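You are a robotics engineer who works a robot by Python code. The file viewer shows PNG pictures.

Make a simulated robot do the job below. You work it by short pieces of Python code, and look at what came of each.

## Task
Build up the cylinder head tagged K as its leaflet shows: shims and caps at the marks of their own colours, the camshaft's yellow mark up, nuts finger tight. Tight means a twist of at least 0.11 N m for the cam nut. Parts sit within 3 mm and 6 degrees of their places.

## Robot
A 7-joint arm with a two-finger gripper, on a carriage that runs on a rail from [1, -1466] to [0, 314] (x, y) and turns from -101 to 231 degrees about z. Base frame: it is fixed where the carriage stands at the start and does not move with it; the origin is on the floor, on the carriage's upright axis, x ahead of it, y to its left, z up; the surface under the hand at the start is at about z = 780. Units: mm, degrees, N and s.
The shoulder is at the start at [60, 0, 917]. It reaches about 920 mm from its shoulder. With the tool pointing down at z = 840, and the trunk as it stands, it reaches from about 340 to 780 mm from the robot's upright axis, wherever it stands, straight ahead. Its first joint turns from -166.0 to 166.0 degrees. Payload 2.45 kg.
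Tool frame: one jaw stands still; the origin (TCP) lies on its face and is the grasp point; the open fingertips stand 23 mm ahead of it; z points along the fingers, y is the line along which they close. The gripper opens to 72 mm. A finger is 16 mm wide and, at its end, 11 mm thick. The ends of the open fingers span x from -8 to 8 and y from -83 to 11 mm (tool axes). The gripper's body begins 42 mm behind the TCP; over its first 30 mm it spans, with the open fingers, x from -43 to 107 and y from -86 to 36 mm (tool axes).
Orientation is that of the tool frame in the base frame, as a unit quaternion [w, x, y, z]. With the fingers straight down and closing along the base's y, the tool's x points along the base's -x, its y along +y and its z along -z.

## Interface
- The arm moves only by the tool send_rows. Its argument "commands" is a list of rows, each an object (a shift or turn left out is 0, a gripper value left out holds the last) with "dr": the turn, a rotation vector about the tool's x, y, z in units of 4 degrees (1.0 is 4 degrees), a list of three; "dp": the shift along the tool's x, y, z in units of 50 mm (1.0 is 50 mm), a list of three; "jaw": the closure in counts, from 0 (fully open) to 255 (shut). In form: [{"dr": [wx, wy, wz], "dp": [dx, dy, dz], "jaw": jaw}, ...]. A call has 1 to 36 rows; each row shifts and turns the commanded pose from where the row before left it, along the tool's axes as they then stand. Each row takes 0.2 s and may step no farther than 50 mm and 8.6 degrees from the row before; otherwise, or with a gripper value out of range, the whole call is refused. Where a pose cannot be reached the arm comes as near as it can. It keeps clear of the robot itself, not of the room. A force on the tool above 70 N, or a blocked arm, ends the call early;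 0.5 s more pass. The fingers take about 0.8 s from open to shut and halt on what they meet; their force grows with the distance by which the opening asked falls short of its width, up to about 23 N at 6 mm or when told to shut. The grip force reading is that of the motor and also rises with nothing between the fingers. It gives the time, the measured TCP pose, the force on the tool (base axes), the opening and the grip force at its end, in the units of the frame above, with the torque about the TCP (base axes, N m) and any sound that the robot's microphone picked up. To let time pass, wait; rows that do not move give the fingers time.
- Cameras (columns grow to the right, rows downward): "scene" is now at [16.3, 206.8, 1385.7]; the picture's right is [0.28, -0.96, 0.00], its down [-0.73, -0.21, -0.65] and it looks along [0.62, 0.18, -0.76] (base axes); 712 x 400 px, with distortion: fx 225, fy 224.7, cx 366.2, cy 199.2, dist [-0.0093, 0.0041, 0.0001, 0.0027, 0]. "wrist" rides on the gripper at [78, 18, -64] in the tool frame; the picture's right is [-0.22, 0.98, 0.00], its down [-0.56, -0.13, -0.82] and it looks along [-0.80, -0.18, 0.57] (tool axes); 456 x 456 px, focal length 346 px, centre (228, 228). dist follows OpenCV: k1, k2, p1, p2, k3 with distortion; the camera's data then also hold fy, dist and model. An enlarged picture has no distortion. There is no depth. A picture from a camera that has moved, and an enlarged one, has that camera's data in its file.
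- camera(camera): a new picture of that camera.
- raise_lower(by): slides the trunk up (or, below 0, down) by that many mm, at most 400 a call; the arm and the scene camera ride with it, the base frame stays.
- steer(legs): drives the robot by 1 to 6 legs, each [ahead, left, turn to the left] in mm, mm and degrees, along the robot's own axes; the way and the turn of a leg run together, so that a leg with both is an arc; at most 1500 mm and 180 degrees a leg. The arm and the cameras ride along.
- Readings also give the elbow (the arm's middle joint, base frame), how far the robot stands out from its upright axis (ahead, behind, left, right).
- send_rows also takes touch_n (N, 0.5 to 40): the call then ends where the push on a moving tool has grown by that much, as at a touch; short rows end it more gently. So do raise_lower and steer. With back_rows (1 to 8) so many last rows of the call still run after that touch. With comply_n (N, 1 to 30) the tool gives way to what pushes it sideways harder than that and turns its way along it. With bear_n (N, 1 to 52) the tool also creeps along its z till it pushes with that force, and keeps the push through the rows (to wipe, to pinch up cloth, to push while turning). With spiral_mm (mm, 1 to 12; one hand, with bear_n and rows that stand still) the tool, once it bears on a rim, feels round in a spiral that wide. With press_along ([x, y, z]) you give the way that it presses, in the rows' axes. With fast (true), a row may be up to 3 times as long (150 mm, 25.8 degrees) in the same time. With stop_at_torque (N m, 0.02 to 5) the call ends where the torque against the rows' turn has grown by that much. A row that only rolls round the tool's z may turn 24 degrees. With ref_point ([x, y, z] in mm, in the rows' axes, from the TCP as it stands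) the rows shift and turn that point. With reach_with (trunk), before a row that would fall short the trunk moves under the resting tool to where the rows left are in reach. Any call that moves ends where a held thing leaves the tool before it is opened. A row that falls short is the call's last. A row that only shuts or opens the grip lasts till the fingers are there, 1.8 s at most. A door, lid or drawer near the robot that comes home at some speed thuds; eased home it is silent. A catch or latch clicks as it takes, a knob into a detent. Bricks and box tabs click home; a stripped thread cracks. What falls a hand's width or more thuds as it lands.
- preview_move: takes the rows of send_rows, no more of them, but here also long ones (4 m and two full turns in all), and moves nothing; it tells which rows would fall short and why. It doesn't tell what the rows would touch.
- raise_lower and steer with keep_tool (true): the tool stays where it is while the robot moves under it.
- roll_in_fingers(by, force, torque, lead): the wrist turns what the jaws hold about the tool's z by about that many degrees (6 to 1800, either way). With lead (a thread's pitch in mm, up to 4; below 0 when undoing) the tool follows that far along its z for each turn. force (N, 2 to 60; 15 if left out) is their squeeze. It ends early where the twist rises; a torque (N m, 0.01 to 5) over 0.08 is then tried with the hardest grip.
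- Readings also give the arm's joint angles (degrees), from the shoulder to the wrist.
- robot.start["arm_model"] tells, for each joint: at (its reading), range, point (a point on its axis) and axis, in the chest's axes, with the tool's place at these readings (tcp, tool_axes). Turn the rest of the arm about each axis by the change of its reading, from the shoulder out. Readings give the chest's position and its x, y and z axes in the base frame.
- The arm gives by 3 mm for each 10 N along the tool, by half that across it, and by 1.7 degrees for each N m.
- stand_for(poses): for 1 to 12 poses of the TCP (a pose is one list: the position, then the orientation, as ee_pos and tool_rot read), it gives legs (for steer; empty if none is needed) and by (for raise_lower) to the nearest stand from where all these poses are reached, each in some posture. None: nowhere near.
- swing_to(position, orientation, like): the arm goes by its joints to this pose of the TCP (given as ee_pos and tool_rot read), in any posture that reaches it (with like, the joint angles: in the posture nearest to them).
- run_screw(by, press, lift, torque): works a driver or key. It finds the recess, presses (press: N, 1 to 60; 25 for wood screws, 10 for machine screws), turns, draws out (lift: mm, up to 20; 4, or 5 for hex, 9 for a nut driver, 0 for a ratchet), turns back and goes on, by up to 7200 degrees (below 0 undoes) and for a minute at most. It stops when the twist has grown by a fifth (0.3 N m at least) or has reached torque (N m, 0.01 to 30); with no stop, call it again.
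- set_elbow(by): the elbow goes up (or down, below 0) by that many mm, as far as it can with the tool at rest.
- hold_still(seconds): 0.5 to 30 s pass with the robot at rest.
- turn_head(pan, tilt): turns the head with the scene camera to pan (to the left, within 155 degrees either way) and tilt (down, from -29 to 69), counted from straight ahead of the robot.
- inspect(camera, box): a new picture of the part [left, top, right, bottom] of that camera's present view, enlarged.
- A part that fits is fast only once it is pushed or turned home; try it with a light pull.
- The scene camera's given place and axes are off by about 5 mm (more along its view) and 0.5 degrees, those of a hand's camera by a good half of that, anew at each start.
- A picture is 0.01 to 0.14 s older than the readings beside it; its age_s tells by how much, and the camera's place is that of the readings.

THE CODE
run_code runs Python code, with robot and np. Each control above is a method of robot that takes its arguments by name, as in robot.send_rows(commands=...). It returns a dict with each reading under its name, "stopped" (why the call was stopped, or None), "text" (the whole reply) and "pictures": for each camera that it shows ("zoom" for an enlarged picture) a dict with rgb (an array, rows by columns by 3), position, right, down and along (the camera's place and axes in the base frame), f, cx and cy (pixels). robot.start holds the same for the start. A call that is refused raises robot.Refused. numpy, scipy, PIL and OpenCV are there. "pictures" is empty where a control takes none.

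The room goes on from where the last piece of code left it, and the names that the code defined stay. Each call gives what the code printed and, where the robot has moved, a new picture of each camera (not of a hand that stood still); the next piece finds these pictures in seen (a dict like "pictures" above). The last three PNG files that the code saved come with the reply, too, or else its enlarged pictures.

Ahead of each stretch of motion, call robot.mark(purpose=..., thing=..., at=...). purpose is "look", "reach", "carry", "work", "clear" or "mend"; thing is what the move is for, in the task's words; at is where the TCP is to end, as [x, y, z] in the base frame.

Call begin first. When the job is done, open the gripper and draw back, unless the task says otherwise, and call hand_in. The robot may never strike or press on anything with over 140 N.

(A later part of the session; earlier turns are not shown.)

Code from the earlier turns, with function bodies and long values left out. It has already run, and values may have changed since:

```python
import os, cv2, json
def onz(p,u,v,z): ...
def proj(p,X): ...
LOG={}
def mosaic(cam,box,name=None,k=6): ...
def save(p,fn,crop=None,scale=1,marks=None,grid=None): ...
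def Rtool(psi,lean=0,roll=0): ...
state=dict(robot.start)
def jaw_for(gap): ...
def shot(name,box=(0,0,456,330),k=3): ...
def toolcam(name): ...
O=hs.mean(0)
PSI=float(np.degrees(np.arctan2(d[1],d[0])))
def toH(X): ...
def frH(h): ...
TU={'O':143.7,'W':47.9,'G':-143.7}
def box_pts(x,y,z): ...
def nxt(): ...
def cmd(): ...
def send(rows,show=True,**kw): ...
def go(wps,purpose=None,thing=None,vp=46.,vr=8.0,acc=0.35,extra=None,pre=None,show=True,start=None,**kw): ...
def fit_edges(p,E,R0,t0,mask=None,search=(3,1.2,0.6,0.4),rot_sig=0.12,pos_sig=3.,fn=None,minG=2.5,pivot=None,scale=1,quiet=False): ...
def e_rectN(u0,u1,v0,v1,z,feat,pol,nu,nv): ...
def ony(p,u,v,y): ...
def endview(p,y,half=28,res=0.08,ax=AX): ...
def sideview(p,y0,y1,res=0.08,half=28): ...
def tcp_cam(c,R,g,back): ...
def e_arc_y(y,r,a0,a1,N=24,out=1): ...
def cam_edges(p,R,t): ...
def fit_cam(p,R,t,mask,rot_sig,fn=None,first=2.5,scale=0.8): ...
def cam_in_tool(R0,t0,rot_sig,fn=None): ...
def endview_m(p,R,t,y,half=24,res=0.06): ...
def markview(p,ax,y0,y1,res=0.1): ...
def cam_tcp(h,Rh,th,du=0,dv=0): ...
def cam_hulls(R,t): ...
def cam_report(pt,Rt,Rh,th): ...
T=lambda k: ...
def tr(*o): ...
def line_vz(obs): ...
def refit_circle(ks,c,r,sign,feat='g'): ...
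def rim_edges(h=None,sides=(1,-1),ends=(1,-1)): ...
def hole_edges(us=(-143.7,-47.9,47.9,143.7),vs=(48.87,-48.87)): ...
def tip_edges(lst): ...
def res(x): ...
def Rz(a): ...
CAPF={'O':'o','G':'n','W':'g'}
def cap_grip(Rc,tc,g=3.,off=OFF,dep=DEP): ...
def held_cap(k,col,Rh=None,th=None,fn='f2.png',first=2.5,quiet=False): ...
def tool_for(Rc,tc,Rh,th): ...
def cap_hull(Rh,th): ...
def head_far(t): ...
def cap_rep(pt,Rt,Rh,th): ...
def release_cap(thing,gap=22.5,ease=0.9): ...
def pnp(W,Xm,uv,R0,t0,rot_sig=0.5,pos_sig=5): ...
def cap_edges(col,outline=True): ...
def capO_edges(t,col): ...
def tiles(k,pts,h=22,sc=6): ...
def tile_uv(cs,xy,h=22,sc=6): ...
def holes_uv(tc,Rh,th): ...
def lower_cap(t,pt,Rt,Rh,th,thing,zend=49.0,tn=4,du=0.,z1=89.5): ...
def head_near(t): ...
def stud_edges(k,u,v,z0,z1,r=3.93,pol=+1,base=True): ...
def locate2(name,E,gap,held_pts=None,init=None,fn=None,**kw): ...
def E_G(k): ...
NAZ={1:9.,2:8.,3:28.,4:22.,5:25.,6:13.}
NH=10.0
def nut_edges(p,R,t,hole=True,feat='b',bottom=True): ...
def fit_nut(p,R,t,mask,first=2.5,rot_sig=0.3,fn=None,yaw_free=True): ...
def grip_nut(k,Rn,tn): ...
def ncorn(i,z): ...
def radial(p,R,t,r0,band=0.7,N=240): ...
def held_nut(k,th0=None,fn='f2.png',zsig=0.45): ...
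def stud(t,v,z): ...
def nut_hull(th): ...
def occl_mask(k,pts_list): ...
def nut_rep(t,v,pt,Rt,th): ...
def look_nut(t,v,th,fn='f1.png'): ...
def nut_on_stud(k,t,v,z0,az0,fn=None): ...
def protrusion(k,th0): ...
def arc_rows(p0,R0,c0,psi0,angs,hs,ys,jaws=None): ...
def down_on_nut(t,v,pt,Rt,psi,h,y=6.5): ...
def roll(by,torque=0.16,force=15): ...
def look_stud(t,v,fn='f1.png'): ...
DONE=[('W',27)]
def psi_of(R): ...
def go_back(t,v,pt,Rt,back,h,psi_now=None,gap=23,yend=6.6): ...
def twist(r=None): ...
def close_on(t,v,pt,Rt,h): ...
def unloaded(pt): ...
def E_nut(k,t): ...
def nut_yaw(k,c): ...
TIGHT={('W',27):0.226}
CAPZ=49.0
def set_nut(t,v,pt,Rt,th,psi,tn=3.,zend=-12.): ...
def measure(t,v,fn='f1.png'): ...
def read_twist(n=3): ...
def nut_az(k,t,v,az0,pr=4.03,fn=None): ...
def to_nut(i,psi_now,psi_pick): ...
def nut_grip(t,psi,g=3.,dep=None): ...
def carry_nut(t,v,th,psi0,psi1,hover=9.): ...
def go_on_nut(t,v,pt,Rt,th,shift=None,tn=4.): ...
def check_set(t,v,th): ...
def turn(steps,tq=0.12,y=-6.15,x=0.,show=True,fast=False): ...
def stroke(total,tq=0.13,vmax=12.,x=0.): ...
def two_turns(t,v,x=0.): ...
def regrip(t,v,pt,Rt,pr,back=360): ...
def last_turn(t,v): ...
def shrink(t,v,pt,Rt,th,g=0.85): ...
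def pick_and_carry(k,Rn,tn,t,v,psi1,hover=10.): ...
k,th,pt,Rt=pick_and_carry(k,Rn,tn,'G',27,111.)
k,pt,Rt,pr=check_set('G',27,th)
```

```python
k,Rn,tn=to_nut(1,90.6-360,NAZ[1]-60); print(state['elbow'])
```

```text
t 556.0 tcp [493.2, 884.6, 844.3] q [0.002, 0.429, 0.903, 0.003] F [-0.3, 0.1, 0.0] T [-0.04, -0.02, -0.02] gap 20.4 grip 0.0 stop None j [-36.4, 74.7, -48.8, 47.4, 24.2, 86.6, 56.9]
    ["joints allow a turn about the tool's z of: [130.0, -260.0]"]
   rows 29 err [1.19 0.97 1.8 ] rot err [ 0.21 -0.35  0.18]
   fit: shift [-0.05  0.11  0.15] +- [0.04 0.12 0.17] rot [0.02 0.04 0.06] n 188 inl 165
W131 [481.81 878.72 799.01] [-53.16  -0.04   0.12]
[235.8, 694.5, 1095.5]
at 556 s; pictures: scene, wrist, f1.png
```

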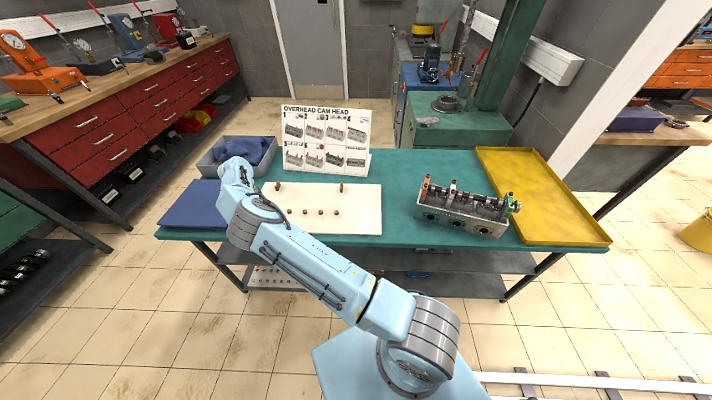

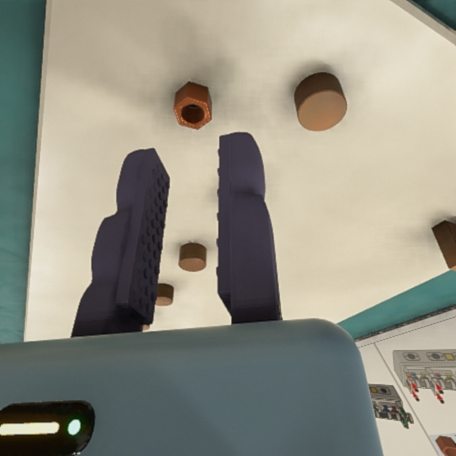

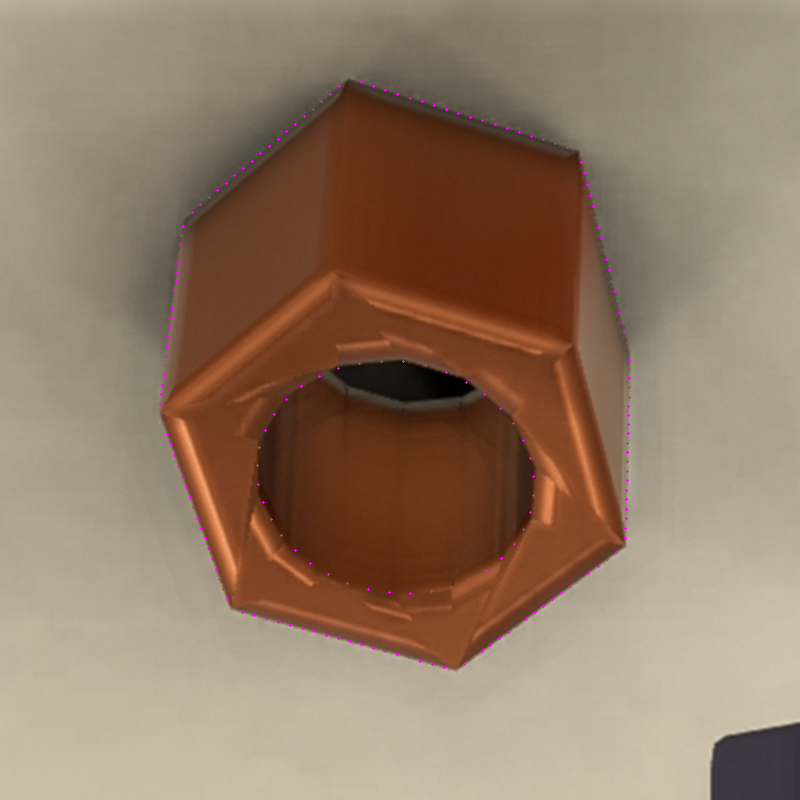

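```python
k,th,pt,Rt=pick_and_carry(k,Rn,tn,'G',-27,107.)
```

```text
t 558.1 tcp [489.1, 882.2, 816.4] q [-0.001, 0.448, 0.894, 0.001] F [0.6, 0.0, -0.3] T [-0.02, -0.03, 0.01] gap 12.5 grip 23.3 stop None j [-37.4, 77.4, -50.6, 48.7, 28.5, 84.4, 58.5]
    ['mean force: [0.06, 0.2, 0.06]', "joints allow a turn about the tool's z of: [130.0, -260.0]"]
   rows 7 err [ 1.69 -0.72  2.59] rot err [ 0.15  0.05 -0.08]
   held nut [ 0.24 -6.25 14.63] depth votes [-0.3   0.24  0.01]
t 563.5 tcp [460.1, -29.3, 977.0] q [-0.001, 0.803, -0.596, -0.001] F [-0.5, 0.5, 0.5] T [0.0, -0.02, -0.02] gap 12.5 grip 22.9 stop None j [67.5, 35.8, -7.3, 91.1, -11.5, 62.6, -170.3]
    ["joints allow a turn about the tool's z of: [360.0, -30.0]"]
   rows 26 err [-0.1   0.03 -1.32] rot err [ 0.16  0.02 -0.17]
   held nut [-0.2  -5.69 15.7 ] depth votes [-1.68 -1.54  2.65]
   fit: shift [-0.32  0.19 -0.56] +- [0.05 0.05 0.07] rot [-0.12  0.11 -0.  ] n 239 inl 221
   nut bottom - stud tip [ 0.31 -1.64  7.49] tilt [ 0.3  -0.02]
at 564 s; pictures: scene, wrist, f2.png, f1.png
```

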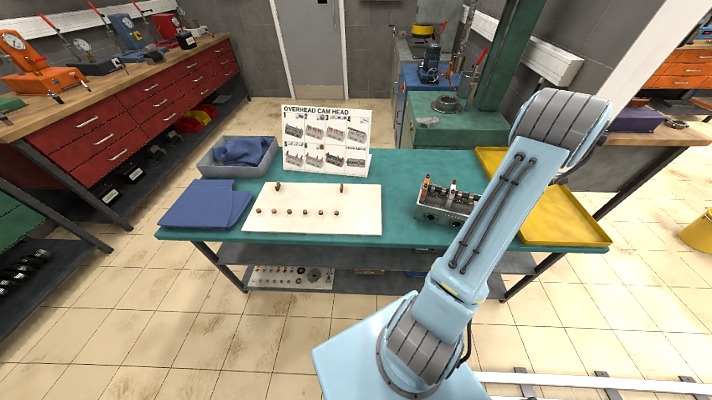

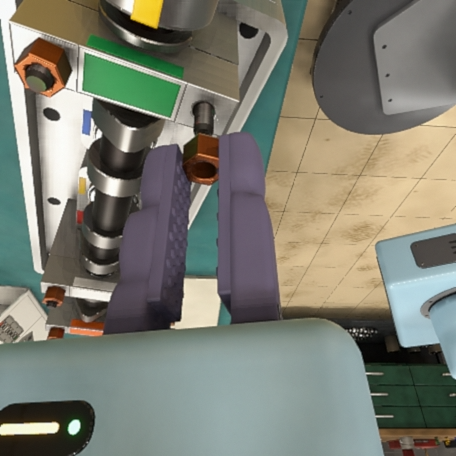

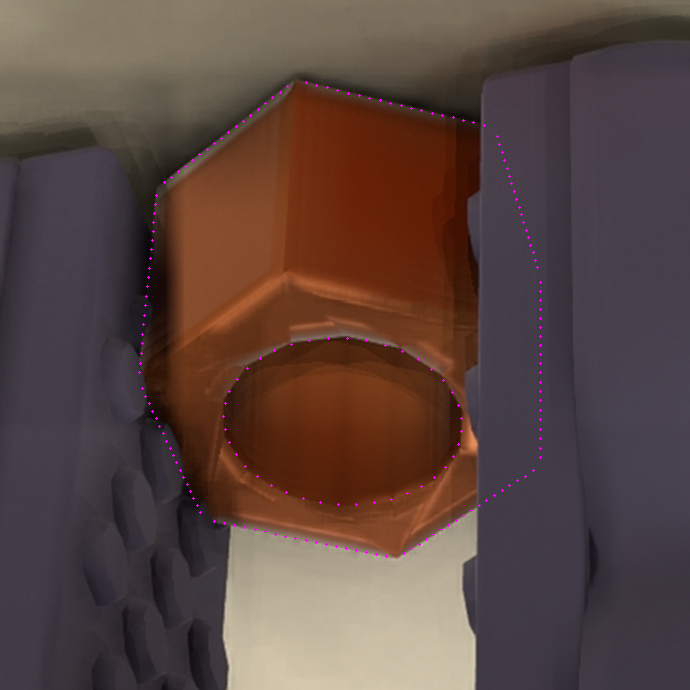

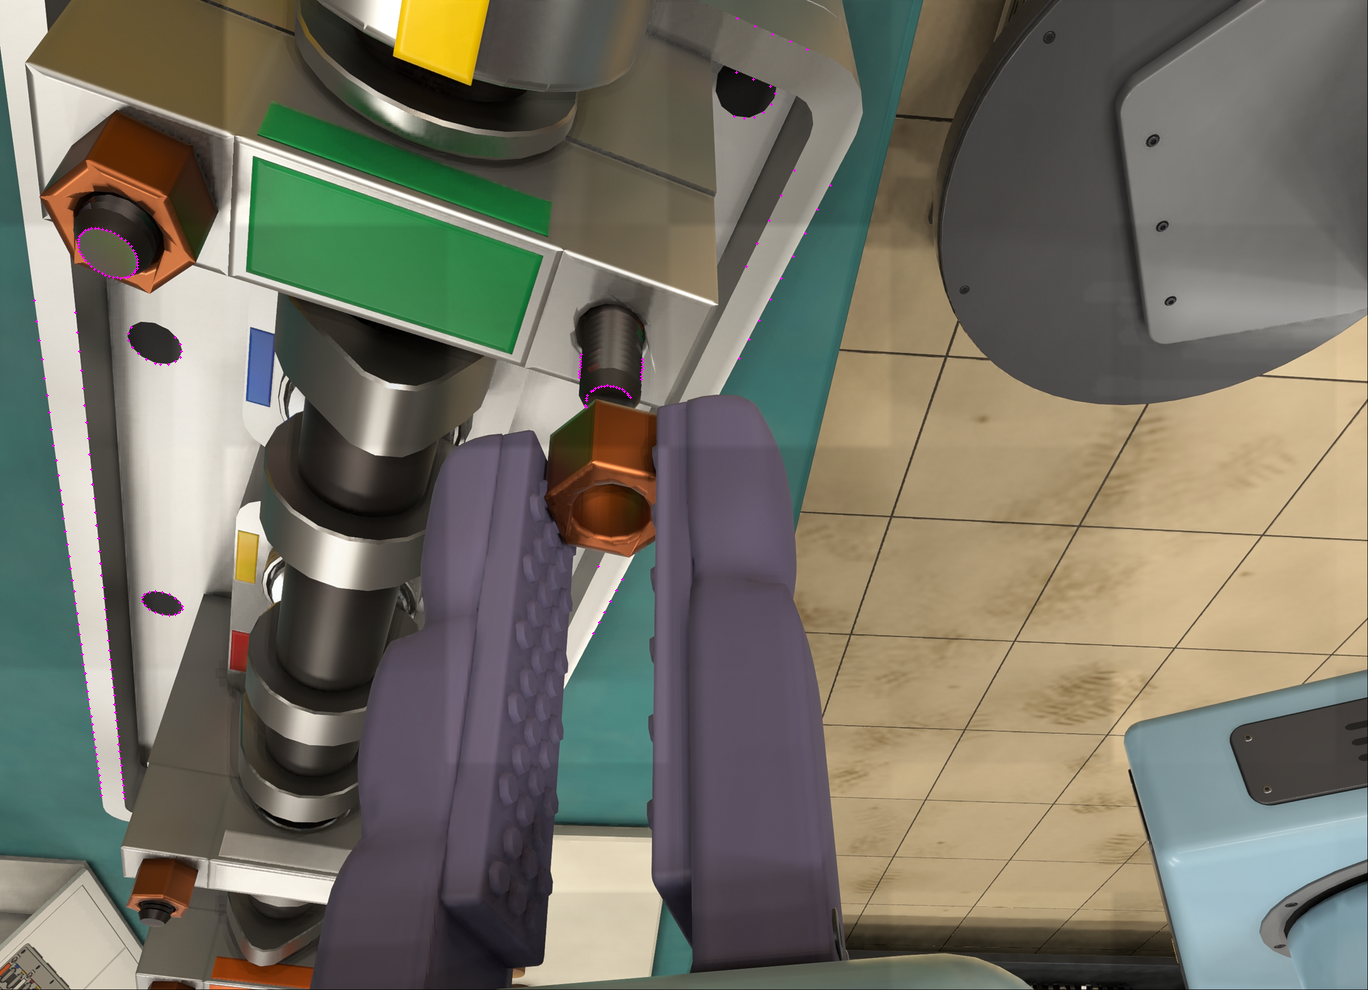

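```python
Rh,th2=held_nut(k,[0.2,-6.25,16.6],fn='f2.png',zsig=3.0)
tc=toolcam(k); m=np.zeros(tc['rgb'].shape[:2],np.uint8)
cv2.fillConvexPoly(m,cv2.convexHull(np.clip(proj(tc,box_pts((-8.3,8.3),(-0.3,15),(-42,23.3))),-2e4,2e4).astype(np.int32)),1)
R3,t3=Rh,th2
for srch in ((0.6,0.4),(0.3,0.25)):
    R3,t3=fit_edges(tc,nut_edges(tc,R3,t3),R3,t3,m>0,search=srch,rot_sig=np.array([0.4,4,0.8]),pos_sig=0.6,pivot=t3,minG=1.2)
print(t3,(Rtool(0)*R3).as_euler('ZYX',degrees=True))
XN=np.array([ncorn(3,-NH),ncorn(-2,-NH),ncorn(-1,0),ncorn(-2,0),ncorn(3,0),ncorn(0,0)]); cs=np.round(proj(tc,Rh.apply(XN)+th2))
save(tiles(k,cs,h=12,sc=9),'f1.png'); print(proj(tc,Rh.apply(XN)+th2))
nut_rep('G',-27,pt,Rt,th2)
```

```text
held nut [-1.27 -6.81 17.91] depth votes [ 3.56 -1.88 -2.55]
   fit: shift [-0.08 -0.05 -0.03] +- [0.23 0.1  0.26] rot [0.06 0.37 0.27] n 125 inl 77
   fit: shift [-0.02  0.    0.02] +- [0.2  0.09 0.22] rot [ 0.1  -0.03  0.15] n 111 inl 88
[-1.38 -6.86 17.91] [-0.43  0.34 -0.16]
[[1190.54  800.12]
 [1100.94  870.68]
 [1130.98 1085.75]
 [1088.82  994.67]
 [1182.64  925.09]
 [1256.41 1111.31]]
   nut bottom - stud tip [ 1.84 -1.32  5.29] tilt [ 0.3  -0.02]
at 564 s; pictures: f2.png, f1.png
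```

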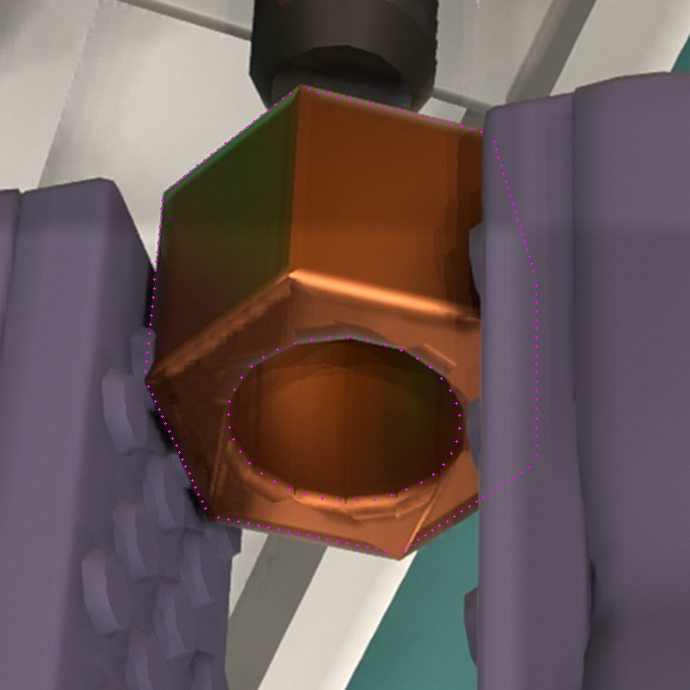

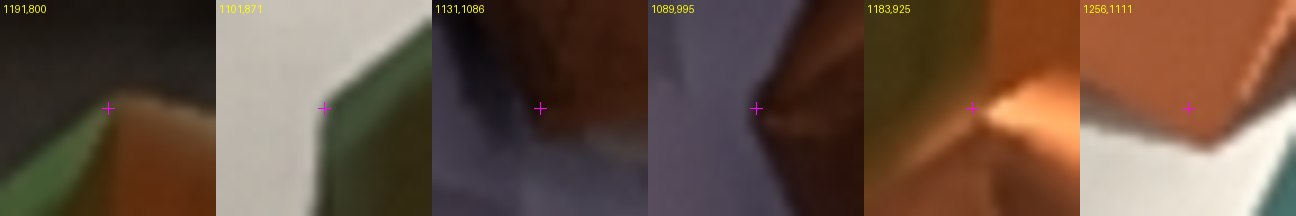

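```python
uv=[(1192.0,797.9),(1100.8,870.1),(1131.2,1089.6),(1088.3,996.1),(1184.4,925.6),(1258.2,1116.0)]
R4,t4=pnp(tc,XN,uv,Rtool(0).inv(),np.array([0.2,-6.25,16.4]),rot_sig=np.array([0.4,4,0.8])); print(t4,(Rtool(0)*R4).as_euler('ZYX',degrees=True))
d=(t4-tc['position']); d/=np.linalg.norm(d); print('at y=-6.25:',t4+d*(-6.25-t4[1])/d[1],' at x=0.24:',t4+d*(0.24-t4[0])/d[0])
```

```text
pnp res [ 0.3  0.3 -0.2  0.  -0.4 -0.2 -0.1  0.3 -0.1 -0.2  0.4 -0.2] sd [0.3  0.11 0.33 0.26 0.36 0.27]
[ 0.24 -6.2  16.13] [-0.15 -0.12 -0.01]
at y=-6.25: [ 0.08 -6.25 16.3 ]  at x=0.24: [ 0.24 -6.2  16.14]
at 564 s; pictures: none, as the robot has not moved
```

```python
th=np.array([0.22,-6.21,16.15]); nut_rep('G',-27,pt,Rt,th)
r=set_nut('G',-27,shrink('G',-27,pt,Rt,th),Rt,th,106.,tn=4.)
DONE.append(('G',-27))
k,pt,Rt,pr=check_set('G',-27,th)
```

```text
nut bottom - stud tip [ 0.26 -0.98  7.04] tilt [ 0.3  -0.02]
t 565.9 tcp [460.5, -30.2, 960.8] q [0.0, 0.799, -0.601, 0.0] F [1.0, 0.0, 0.0] T [0.0, 0.0, -0.02] gap 12.5 grip 22.7 stop stopped in row 9: the force on the tool changed by as much as was asked; the commanded pose now lies on the row's line, as far along as the tool got j [74.4, 36.9, 3.3, 92.1, -18.6, 59.6, -162.0]
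    ["joints allow a turn about the tool's z of: [360.0, -30.0]", "stopped in row 9: the force on the tool changed by as much as was asked; the commanded pose now lies on the row's line, as far along as the tool got"]
   fit: shift [-0.08 -0.57 -0.19] +- [0.09 0.05 0.08] rot [-0.07  0.12 -0.02] n 198 inl 184
W134 stud axis in tool [ 0.28 -6.51  0.01] tips over cap 6.40 psi [ 106.04   -0.1  -179.88]
   nut bottom - tip -9.92
   protrusion 0.29 side 0.01 q 0.89 nut [ 0.57 -6.14 16.15]
at 566 s; pictures: scene, wrist, f1.png
```

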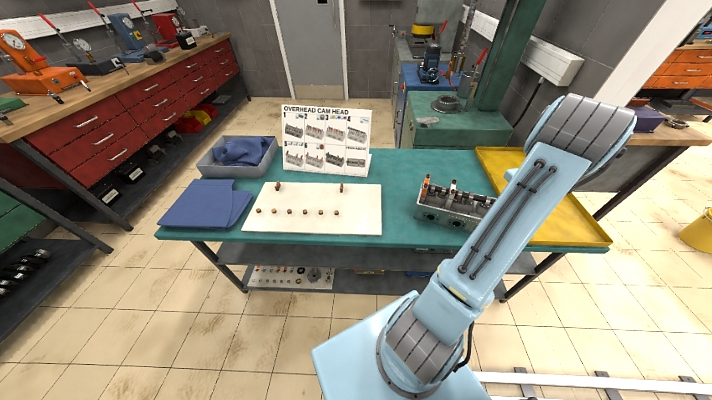

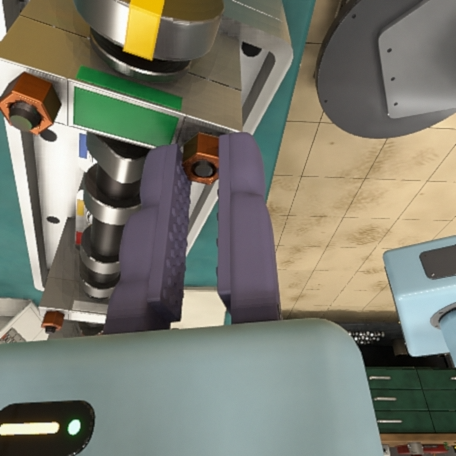

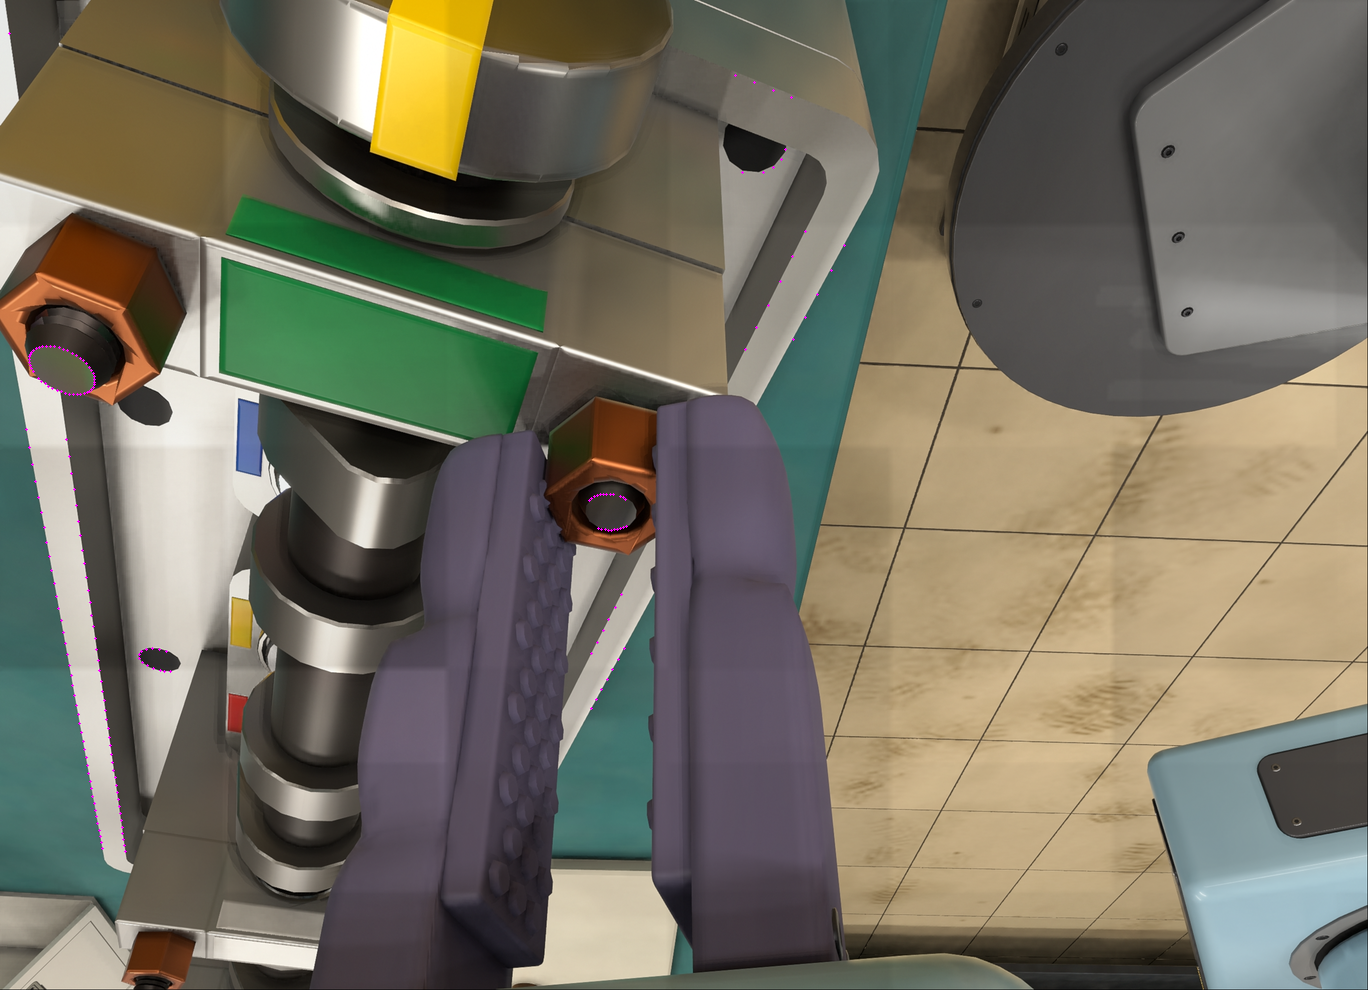

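```python
def two_turns(t,v,x=0.):
    robot.mark(purpose='work',thing='nut',at=[round(float(q),1) for q in stud(t,v,CAPZ+24.7)])
    for i in range(2):
        r=stroke(360,x=x if i==0 else 0.); assert not r['stopped']
        k,pt,Rt=look_stud(t,v); pr=protrusion(k,Rt.inv().apply(stud(t,v,62.9-(1.5+1.25*i))-pt)); assert abs(pr-(1.5+1.25*i))<0.4,pr
        regrip(t,v,pt,Rt,1.5+1.25*i)
two_turns('G',-27,x=0.4)
```

```text
t 572.6 tcp [461.0, -29.6, 958.4] q [0.003, 0.798, -0.602, 0.0] F [-1.0, 0.7, -2.7] T [0.04, 0.02, 0.05] gap 12.5 grip 22.7 stop None j [30.8, 74.1, -91.6, 92.0, 38.1, 110.5, 125.4]
    ["joints allow a turn about the tool's z of: [80.0, -360.0]"]
   twist 0.044 psi 106.1 -> 105.9 elbow [443.2, 299.5, 1121.8]
   fit: shift [0.79 0.25 0.64] +- [0.09 0.06 0.09] rot [-0.03  0.12 -0.01] n 192 inl 181
W135 stud axis in tool [ 0.3  -6.44 -0.02] tips over cap 5.49 psi [105.97  -0.23 179.84]
   protrusion 1.56 side 0.01 q 0.83 nut [ 0.25 -6.22 16.79]
t 577.3 tcp [460.4, -30.6, 956.8] q [0.0, 0.8, -0.6, 0.0] F [-1.1, 0.2, -0.5] T [-0.06, -0.01, 0.0] gap 23.4 grip 0.1 stop None j [75.1, 37.2, 4.1, 92.0, -19.3, 59.6, -161.7]
    ["joints allow a turn about the tool's z of: [360.0, -30.0]"]
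   elbow [250.9, 145.7, 1314.1]
   fit: shift [ 0.63  0.63 -0.88] +- [0.05 0.04 0.07] rot [-0.04  0.14  0.04] n 276 inl 258
W136 stud axis in tool [-0.15 -6.55 -0.  ] tips over cap 3.72 psi [106.23   0.11 179.98]
t 578.3 tcp [460.3, -29.3, 956.8] q [0.0, 0.8, -0.6, 0.0] F [0.0, 0.0, 0.3] T [-0.03, 0.01, -0.01] gap 12.3 grip 22.5 stop None j [75.0, 37.2, 4.2, 92.1, -19.3, 59.4, -161.5]
    ["joints allow a turn about the tool's z of: [360.0, -30.0]"]
t 585.0 tcp [461.3, -29.7, 957.0] q [-0.001, 0.8, -0.6, 0.0] F [-2.5, 1.0, 1.3] T [-0.02, -0.01, 0.03] gap 12.3 grip 23.0 stop None j [31.0, 73.5, -90.5, 92.2, 38.4, 109.3, 125.8]
    ["joints allow a turn about the tool's z of: [80.0, -360.0]"]
   twist 0.020 psi 106.3 -> 106.3 elbow [437.9, 295.7, 1126.4]
   fit: shift [ 0.7   0.27 -0.09] +- [0.09 0.06 0.09] rot [-0.14  0.02 -0.07] n 180 inl 171
W137 stud axis in tool [ 0.26 -6.6   0.02] tips over cap 2.82 psi [ 106.21   -0.02 -179.82]
   protrusion 2.80 side 0.01 q 0.91 nut [ 0.27 -6.25 15.41]
t 589.8 tcp [460.4, -31.0, 957.4] q [0.0, 0.799, -0.602, -0.003] F [-1.4, 0.2, -0.1] T [0.0, 0.0, -0.01] gap 23.1 grip 0.0 stop None j [74.9, 37.5, 4.0, 91.8, -19.3, 60.0, -161.6]
    ["joints allow a turn about the tool's z of: [360.0, -30.0]"]
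   elbow [251.0, 147.7, 1311.3]
   fit: shift [ 1.8  -0.88  0.33] +- [0.06 0.04 0.06] rot [-0.14 -0.02  0.02] n 272 inl 260
W138 stud axis in tool [-0.29 -6.54 -0.02] tips over cap 2.57 psi [106.     0.42 179.77]
t 590.8 tcp [461.1, -30.1, 956.8] q [0.0, 0.799, -0.601, -0.002] F [0.5, -1.3, 0.6] T [0.08, -0.1, -0.03] gap 12.5 grip 22.4 stop None j [74.8, 37.4, 3.9, 92.0, -19.3, 59.7, -161.4]
    ["joints allow a turn about the tool's z of: [360.0, -30.0]"]
at 591 s; pictures: scene, wrist, f1.png
```

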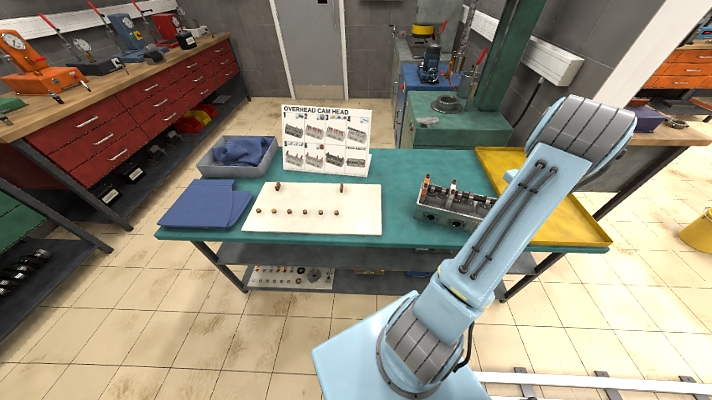

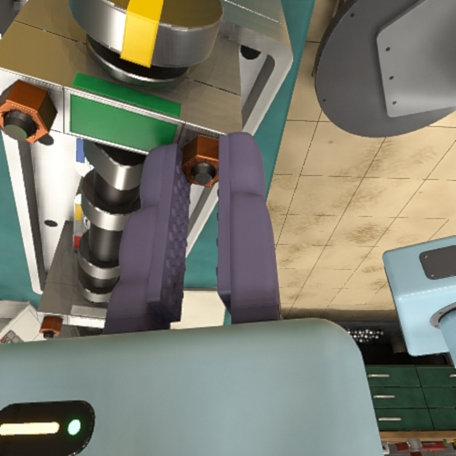

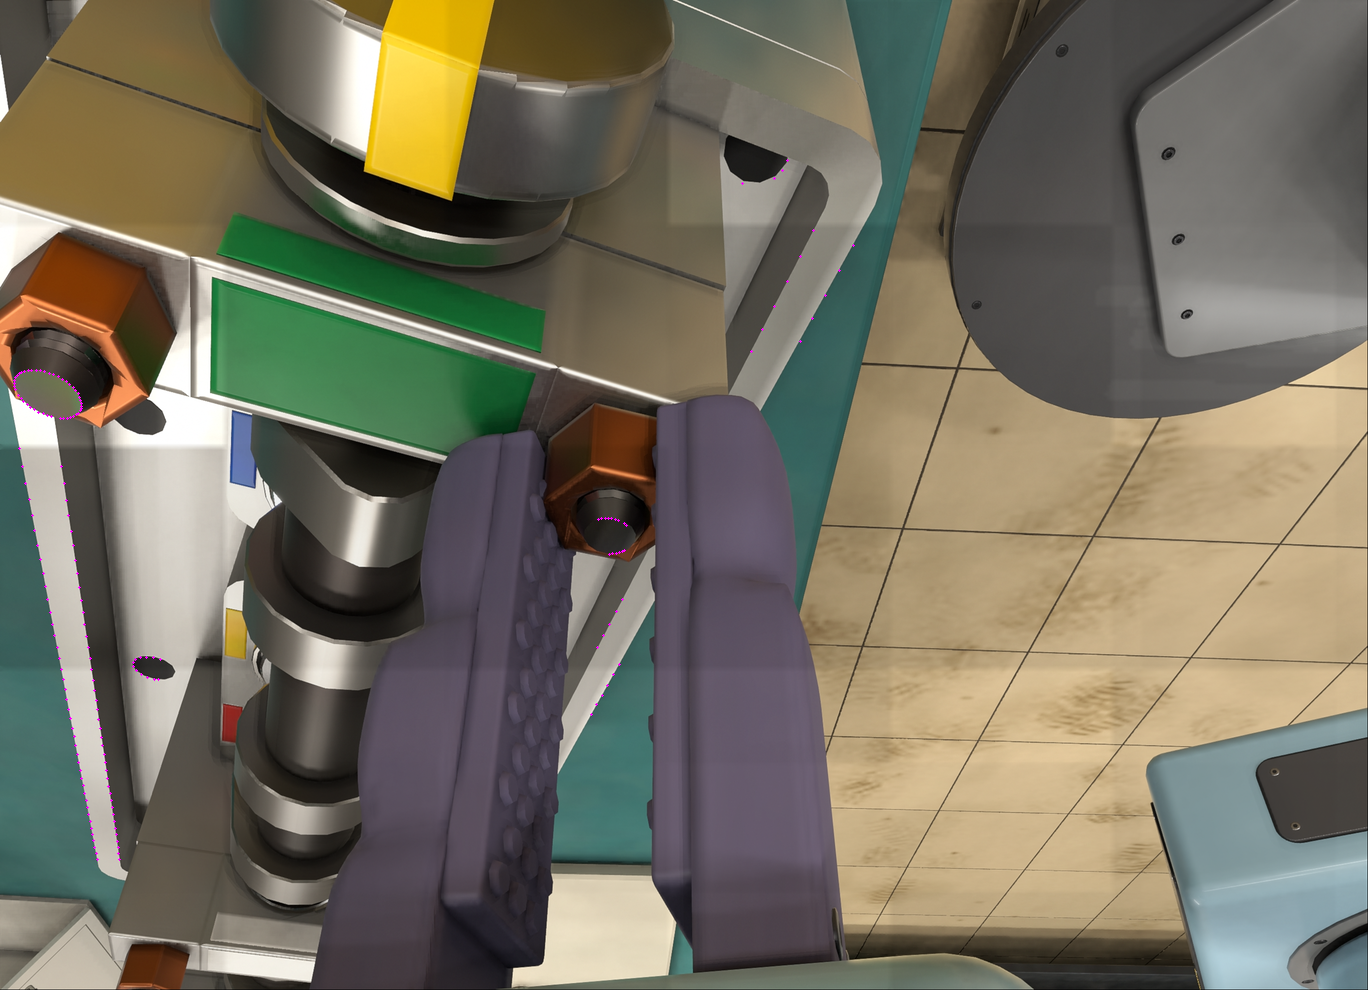

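```python
r=stroke(355,tq=0.13); assert not r['stopped']
for st in ([4,4,4],[3,3],[3.3,3.3]):
    r=turn(st,tq=0.34)
    k=nxt(); shot(k,(110,60,300,250),k=6); nut_yaw(k,[0.1,-6.1,14.6])
TIGHT[('G',-27)]=twist(); pr=protrusion(k,[0.1,-6.1,14.6]); save(LOG[k],'f1.png',crop=(330,380,780,830),scale=1.6); print(TIGHT)
```

```text
t 597.8 tcp [459.9, -31.0, 954.4] q [-0.001, 0.824, -0.567, -0.001] F [-2.0, 0.9, -0.2] T [-0.04, -0.04, 0.02] gap 12.5 grip 22.6 stop None j [31.1, 72.9, -89.4, 92.0, 38.3, 108.1, 121.9]
    ["joints allow a turn about the tool's z of: [90.0, -360.0]"]
   twist 0.010 psi 106.1 -> 110.9 elbow [438.5, 294.3, 1129.7]
t 599.3 tcp [460.2, -28.9, 954.9] q [0.0, 0.761, -0.648, 0.0] F [-0.3, -0.1, -2.6] T [0.02, 0.0, 0.04] gap 12.5 grip 23.4 stop None j [30.8, 74.9, -91.9, 92.4, 38.6, 111.2, 131.3]
    ["joints allow a turn about the tool's z of: [80.0, -360.0]"]
   twist 0.040 psi 110.9 -> 99.2 elbow [443.2, 296.7, 1120.4]
   nut yaw in hand 0.78 [ 0.43 -6.16 14.95]
t 600.1 tcp [460.4, -28.0, 954.4] q [0.0, 0.729, -0.685, -0.001] F [-1.2, 2.3, 0.4] T [0.01, 0.0, 0.17] gap 12.5 grip 22.5 stop None j [30.9, 75.8, -93.0, 92.3, 38.5, 112.9, 135.9]
    ["joints allow a turn about the tool's z of: [70.0, -360.0]"]
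   twist 0.155 psi 99.2 -> 93.6 elbow [444.6, 297.7, 1113.7]
   nut yaw in hand 1.09 [ 0.37 -6.23 15.04]
t 600.9 tcp [460.8, -26.9, 955.3] q [-0.002, -0.688, 0.726, 0.001] F [-1.6, 1.4, -0.5] T [-0.03, 0.03, 0.19] gap 12.5 grip 23.1 stop None j [30.8, 77.0, -94.4, 92.5, 38.6, 114.7, 141.2]
    ["joints allow a turn about the tool's z of: [60.0, -360.0]"]
   twist 0.182 psi 93.6 -> 86.9 elbow [447.6, 297.3, 1106.6]
   nut yaw in hand 3.48 [ 0.51 -6.1  14.77]
   protrusion 3.96 side 0.02 q 0.80 nut [ 1.09 -5.99 14.6 ]
{('W', 27): 0.226, ('W', -27): 0.235, ('O', 27): 0.2456596590107298, ('O', -27): 0.23999840244159967, ('G', 27): 0.18242973819271552, ('G', -27): 0.1817998300722193}
at 601 s; pictures: scene, wrist, f1.png
```

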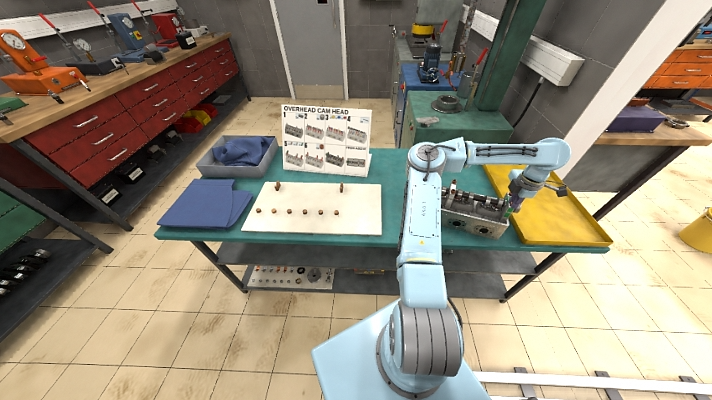

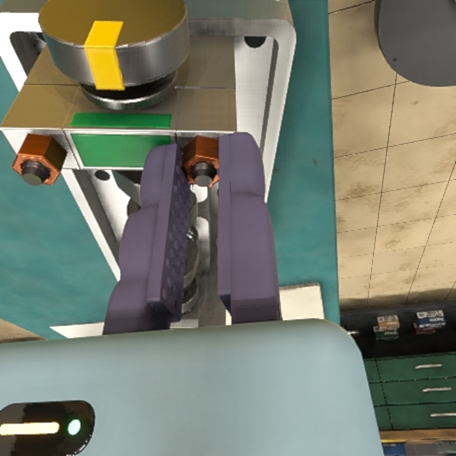

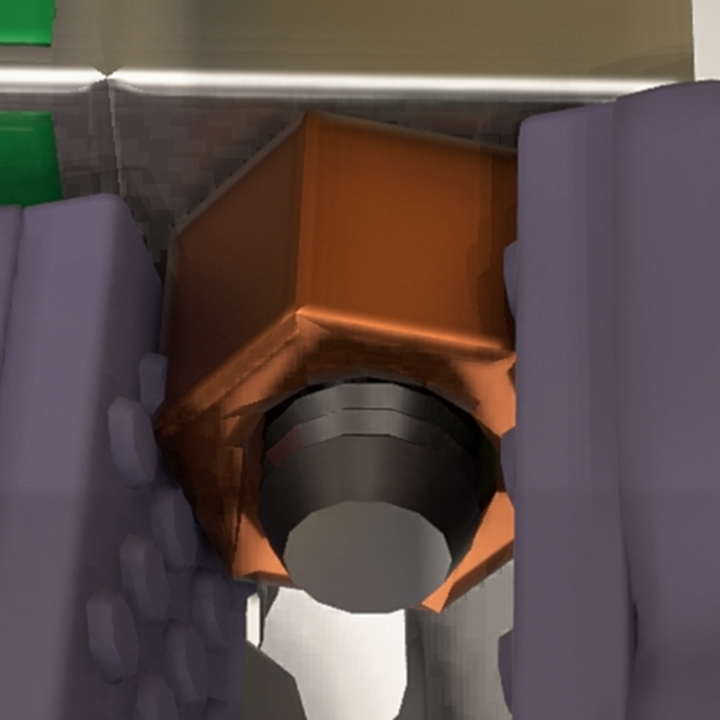

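```python
p0,R0=cmd(); pe=p0+[-25,-55,125]
robot.mark(purpose='clear',thing='nut',at=[round(float(v),1) for v in pe])
send([{'jaw':jaw_for(20)},{'dp':[0,3.0/50,-1.5/50]}],show=False)
p0,R0=cmd()
r=go([(p0+[0,0,26],R0,None,8),(p0+[-5,-10,65],None,0,30),(pe,Rtool(94),0)],'clear','nut',vp=35)
k=nxt(); shot(k,(0,0,456,330),k=6)
DONE=[(t,v) for t in 'OWG' for v in (27,-27)]
E=E_nut(k,'G')+tip_edges([('W',27),('W',-27),('O',27),('O',-27)])
pt,Rt=locate2(k,E,72,None,rot_sig=0.25,minG=1.2,search=(3,1.2,0.6,0.4)); save(T(k),'f1.png',scale=0.55)
p=mosaic('scene',[405,160,535,245],'S20'); save(p,'f2.png',scale=1.5)
```

```text
t 603.9 tcp [435.6, -83.4, 1082.2] q [0.0, 0.73, -0.684, 0.001] F [-0.3, 0.7, -0.6] T [0.0, 0.01, 0.0] gap 72.2 grip 0.1 stop None j [40.8, 62.8, -92.2, 76.9, 22.4, 121.2, 134.8]
    ["joints allow a turn about the tool's z of: [70.0, -360.0]"]
   rows 7 err [-0.2 -1.5  1.9] rot err [-0.08 -0.08 -0.27]
   fit: shift [1.21 0.07 1.66] +- [0.07 0.05 0.09] rot [-0.05  0.2   0.06] n 472 inl 351
at 604 s; pictures: scene, wrist, f1.png, f2.png
```

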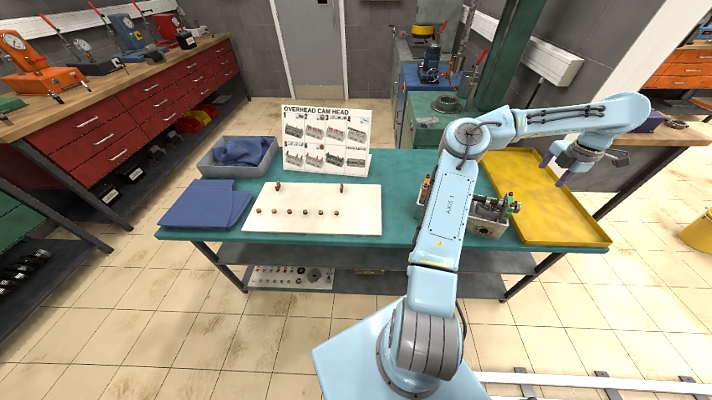

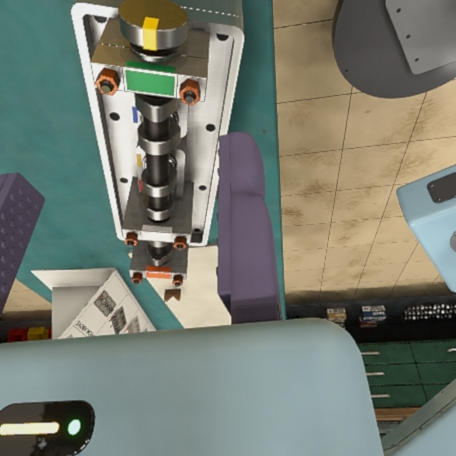

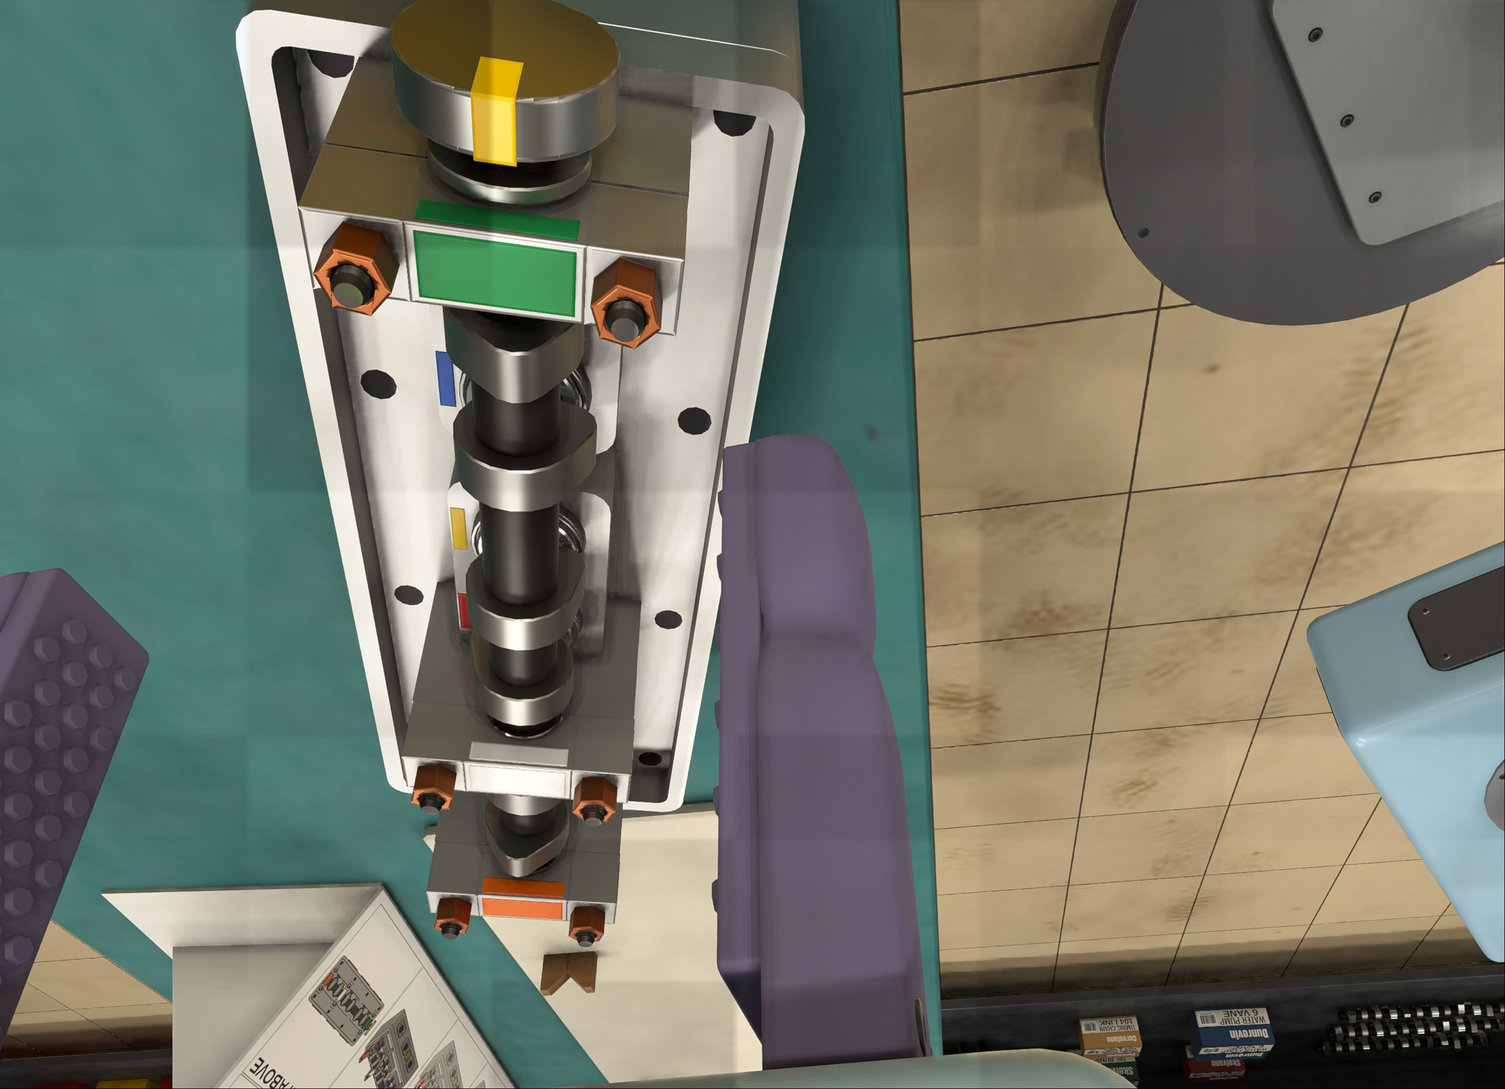

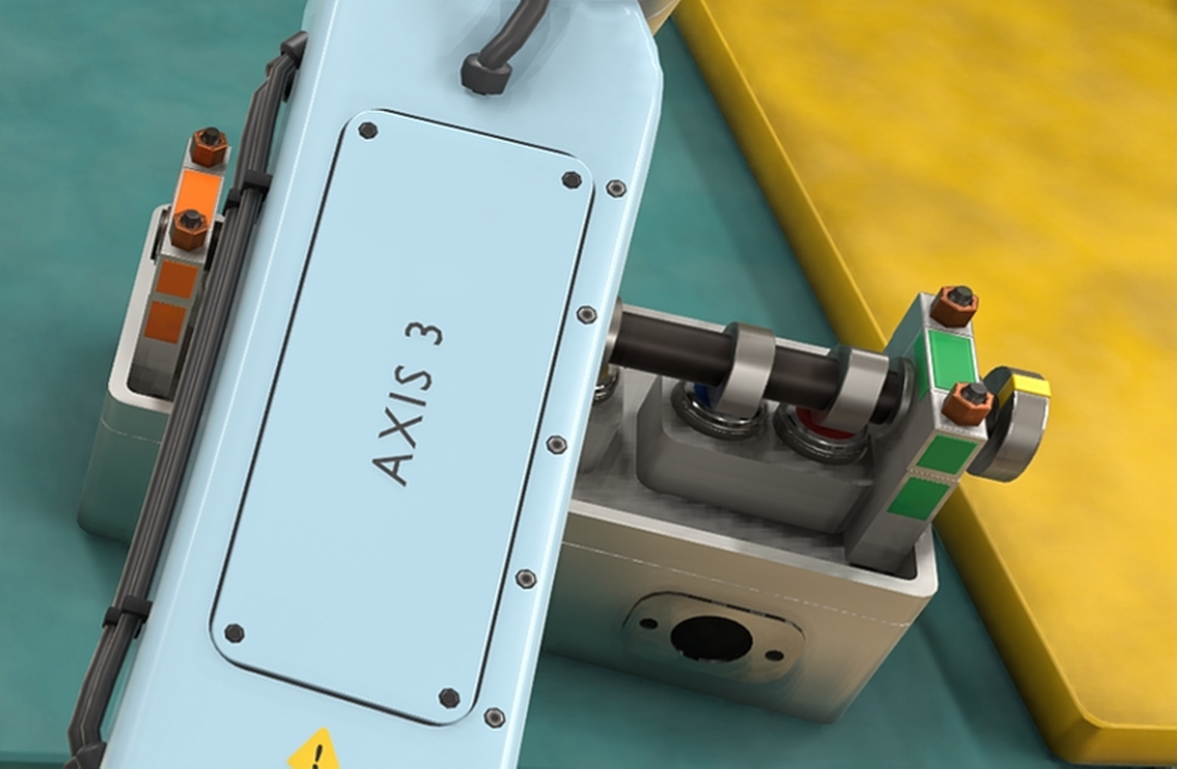

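```python
W=T(k); s_=1/0.55
P=np.array([toH(onz(W,u*s_,v*s_,O[2]+25.72+22.4)) for u,v in [(471,92),(516,96),(474,161),(517,166)]]); print(np.round(P,2),'roll deg',np.degrees(np.arcsin(P[:,1].mean()/22.4)))
for t,v,az in [('G',27,94.2),('G',-27,90.4),('W',27,-118.7),('W',-27,112.4),('O',27,120.9),('O',-27,119.9)]:
    print('expected',az,end=''); nut_az(k,t,v,az)
for t,col in (('G','G'),('W','W'),('O','O')):
    R,tt=fit_edges(W,e_rectN(-16.2,16.2,-7.5,7.5,0.1,CAPF[col],-1 if col!='W' else 0,24,14),Rz(PSI-90),frH([TU[t],0,49.3]),None,search=(0.9,0.5),rot_sig=0.5,pos_sig=0.6,pivot=frH([TU[t],0,49.3]),quiet=True,minG=1.0)
    print(t,'cap',toH(tt)-[TU[t],0,49.3],(Rz(PSI-90).inv()*R).as_euler('ZYX',degrees=True))
p=mosaic('scene',[140,95,420,250],'S21',k=3); save(p,'f2.png',scale=1.5)
```

```text
[[-178.61    3.6    48.12]
 [-179.09   -4.43   48.12]
 [-165.95    3.71   48.12]
 [-166.16   -4.34   48.12]] roll deg -0.93859566297154
expected 94.2   nut G 27 az 94.9 inliers 108 148 offset [ 0.34  0.09 -0.34]
expected 90.4   nut G -27 az 89.4 inliers 112 148 offset [ 0.21  0.   -0.3 ]
expected -118.7   nut W 27 az -124.8 inliers 61 148 offset [ 0.    0.25 -0.03]
expected 112.4   nut W -27 az 114.7 inliers 56 148 offset [ 0.34 -0.03  0.28]
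expected 120.9   nut O 27 az 122.3 inliers 71 148 offset [ 0.42 -0.19  0.61]
expected 119.9   nut O -27 az 121.2 inliers 95 148 offset [ 0.48 -0.1   0.46]
G cap [ 0.8   0.19 -0.68] [-0.    0.34 -0.42]
W cap [0.09 0.02 0.33] [-0.05 -0.05  0.78]
O cap [ 0.51 -0.41 -0.13] [ 0.19  0.02 -0.17]
at 604 s; pictures: f2.png
```

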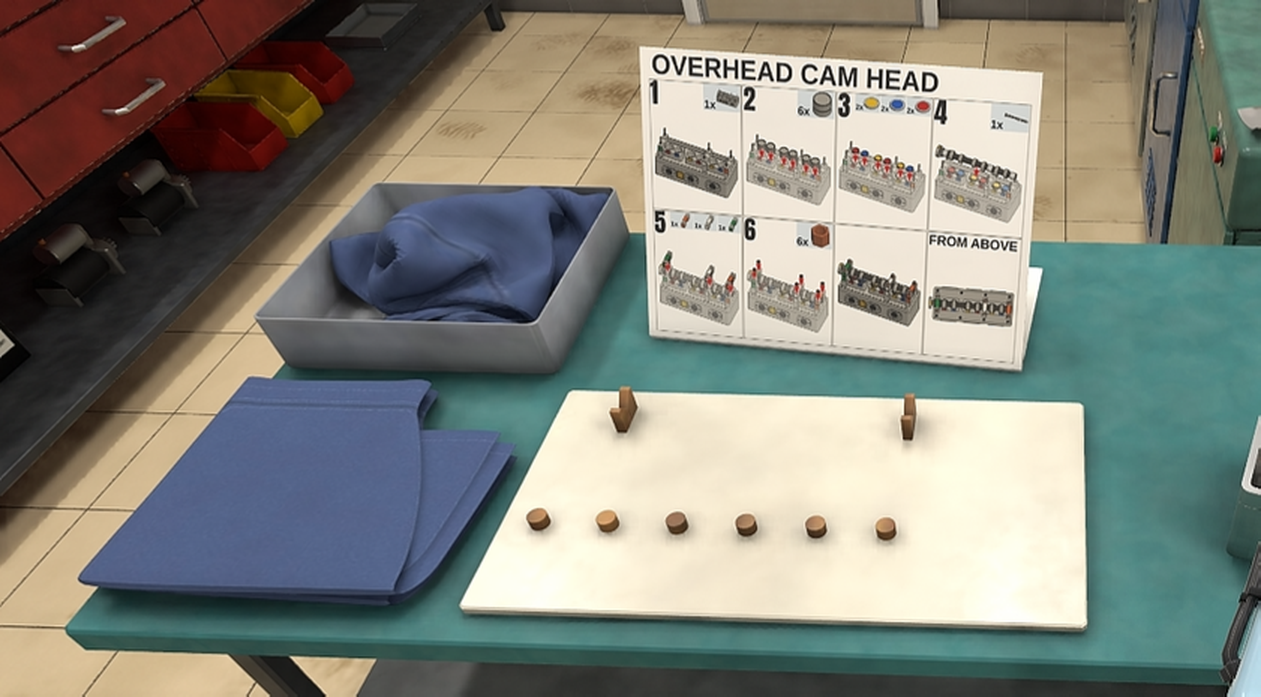

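Request:
hand_in()

```text
Handed in.
```

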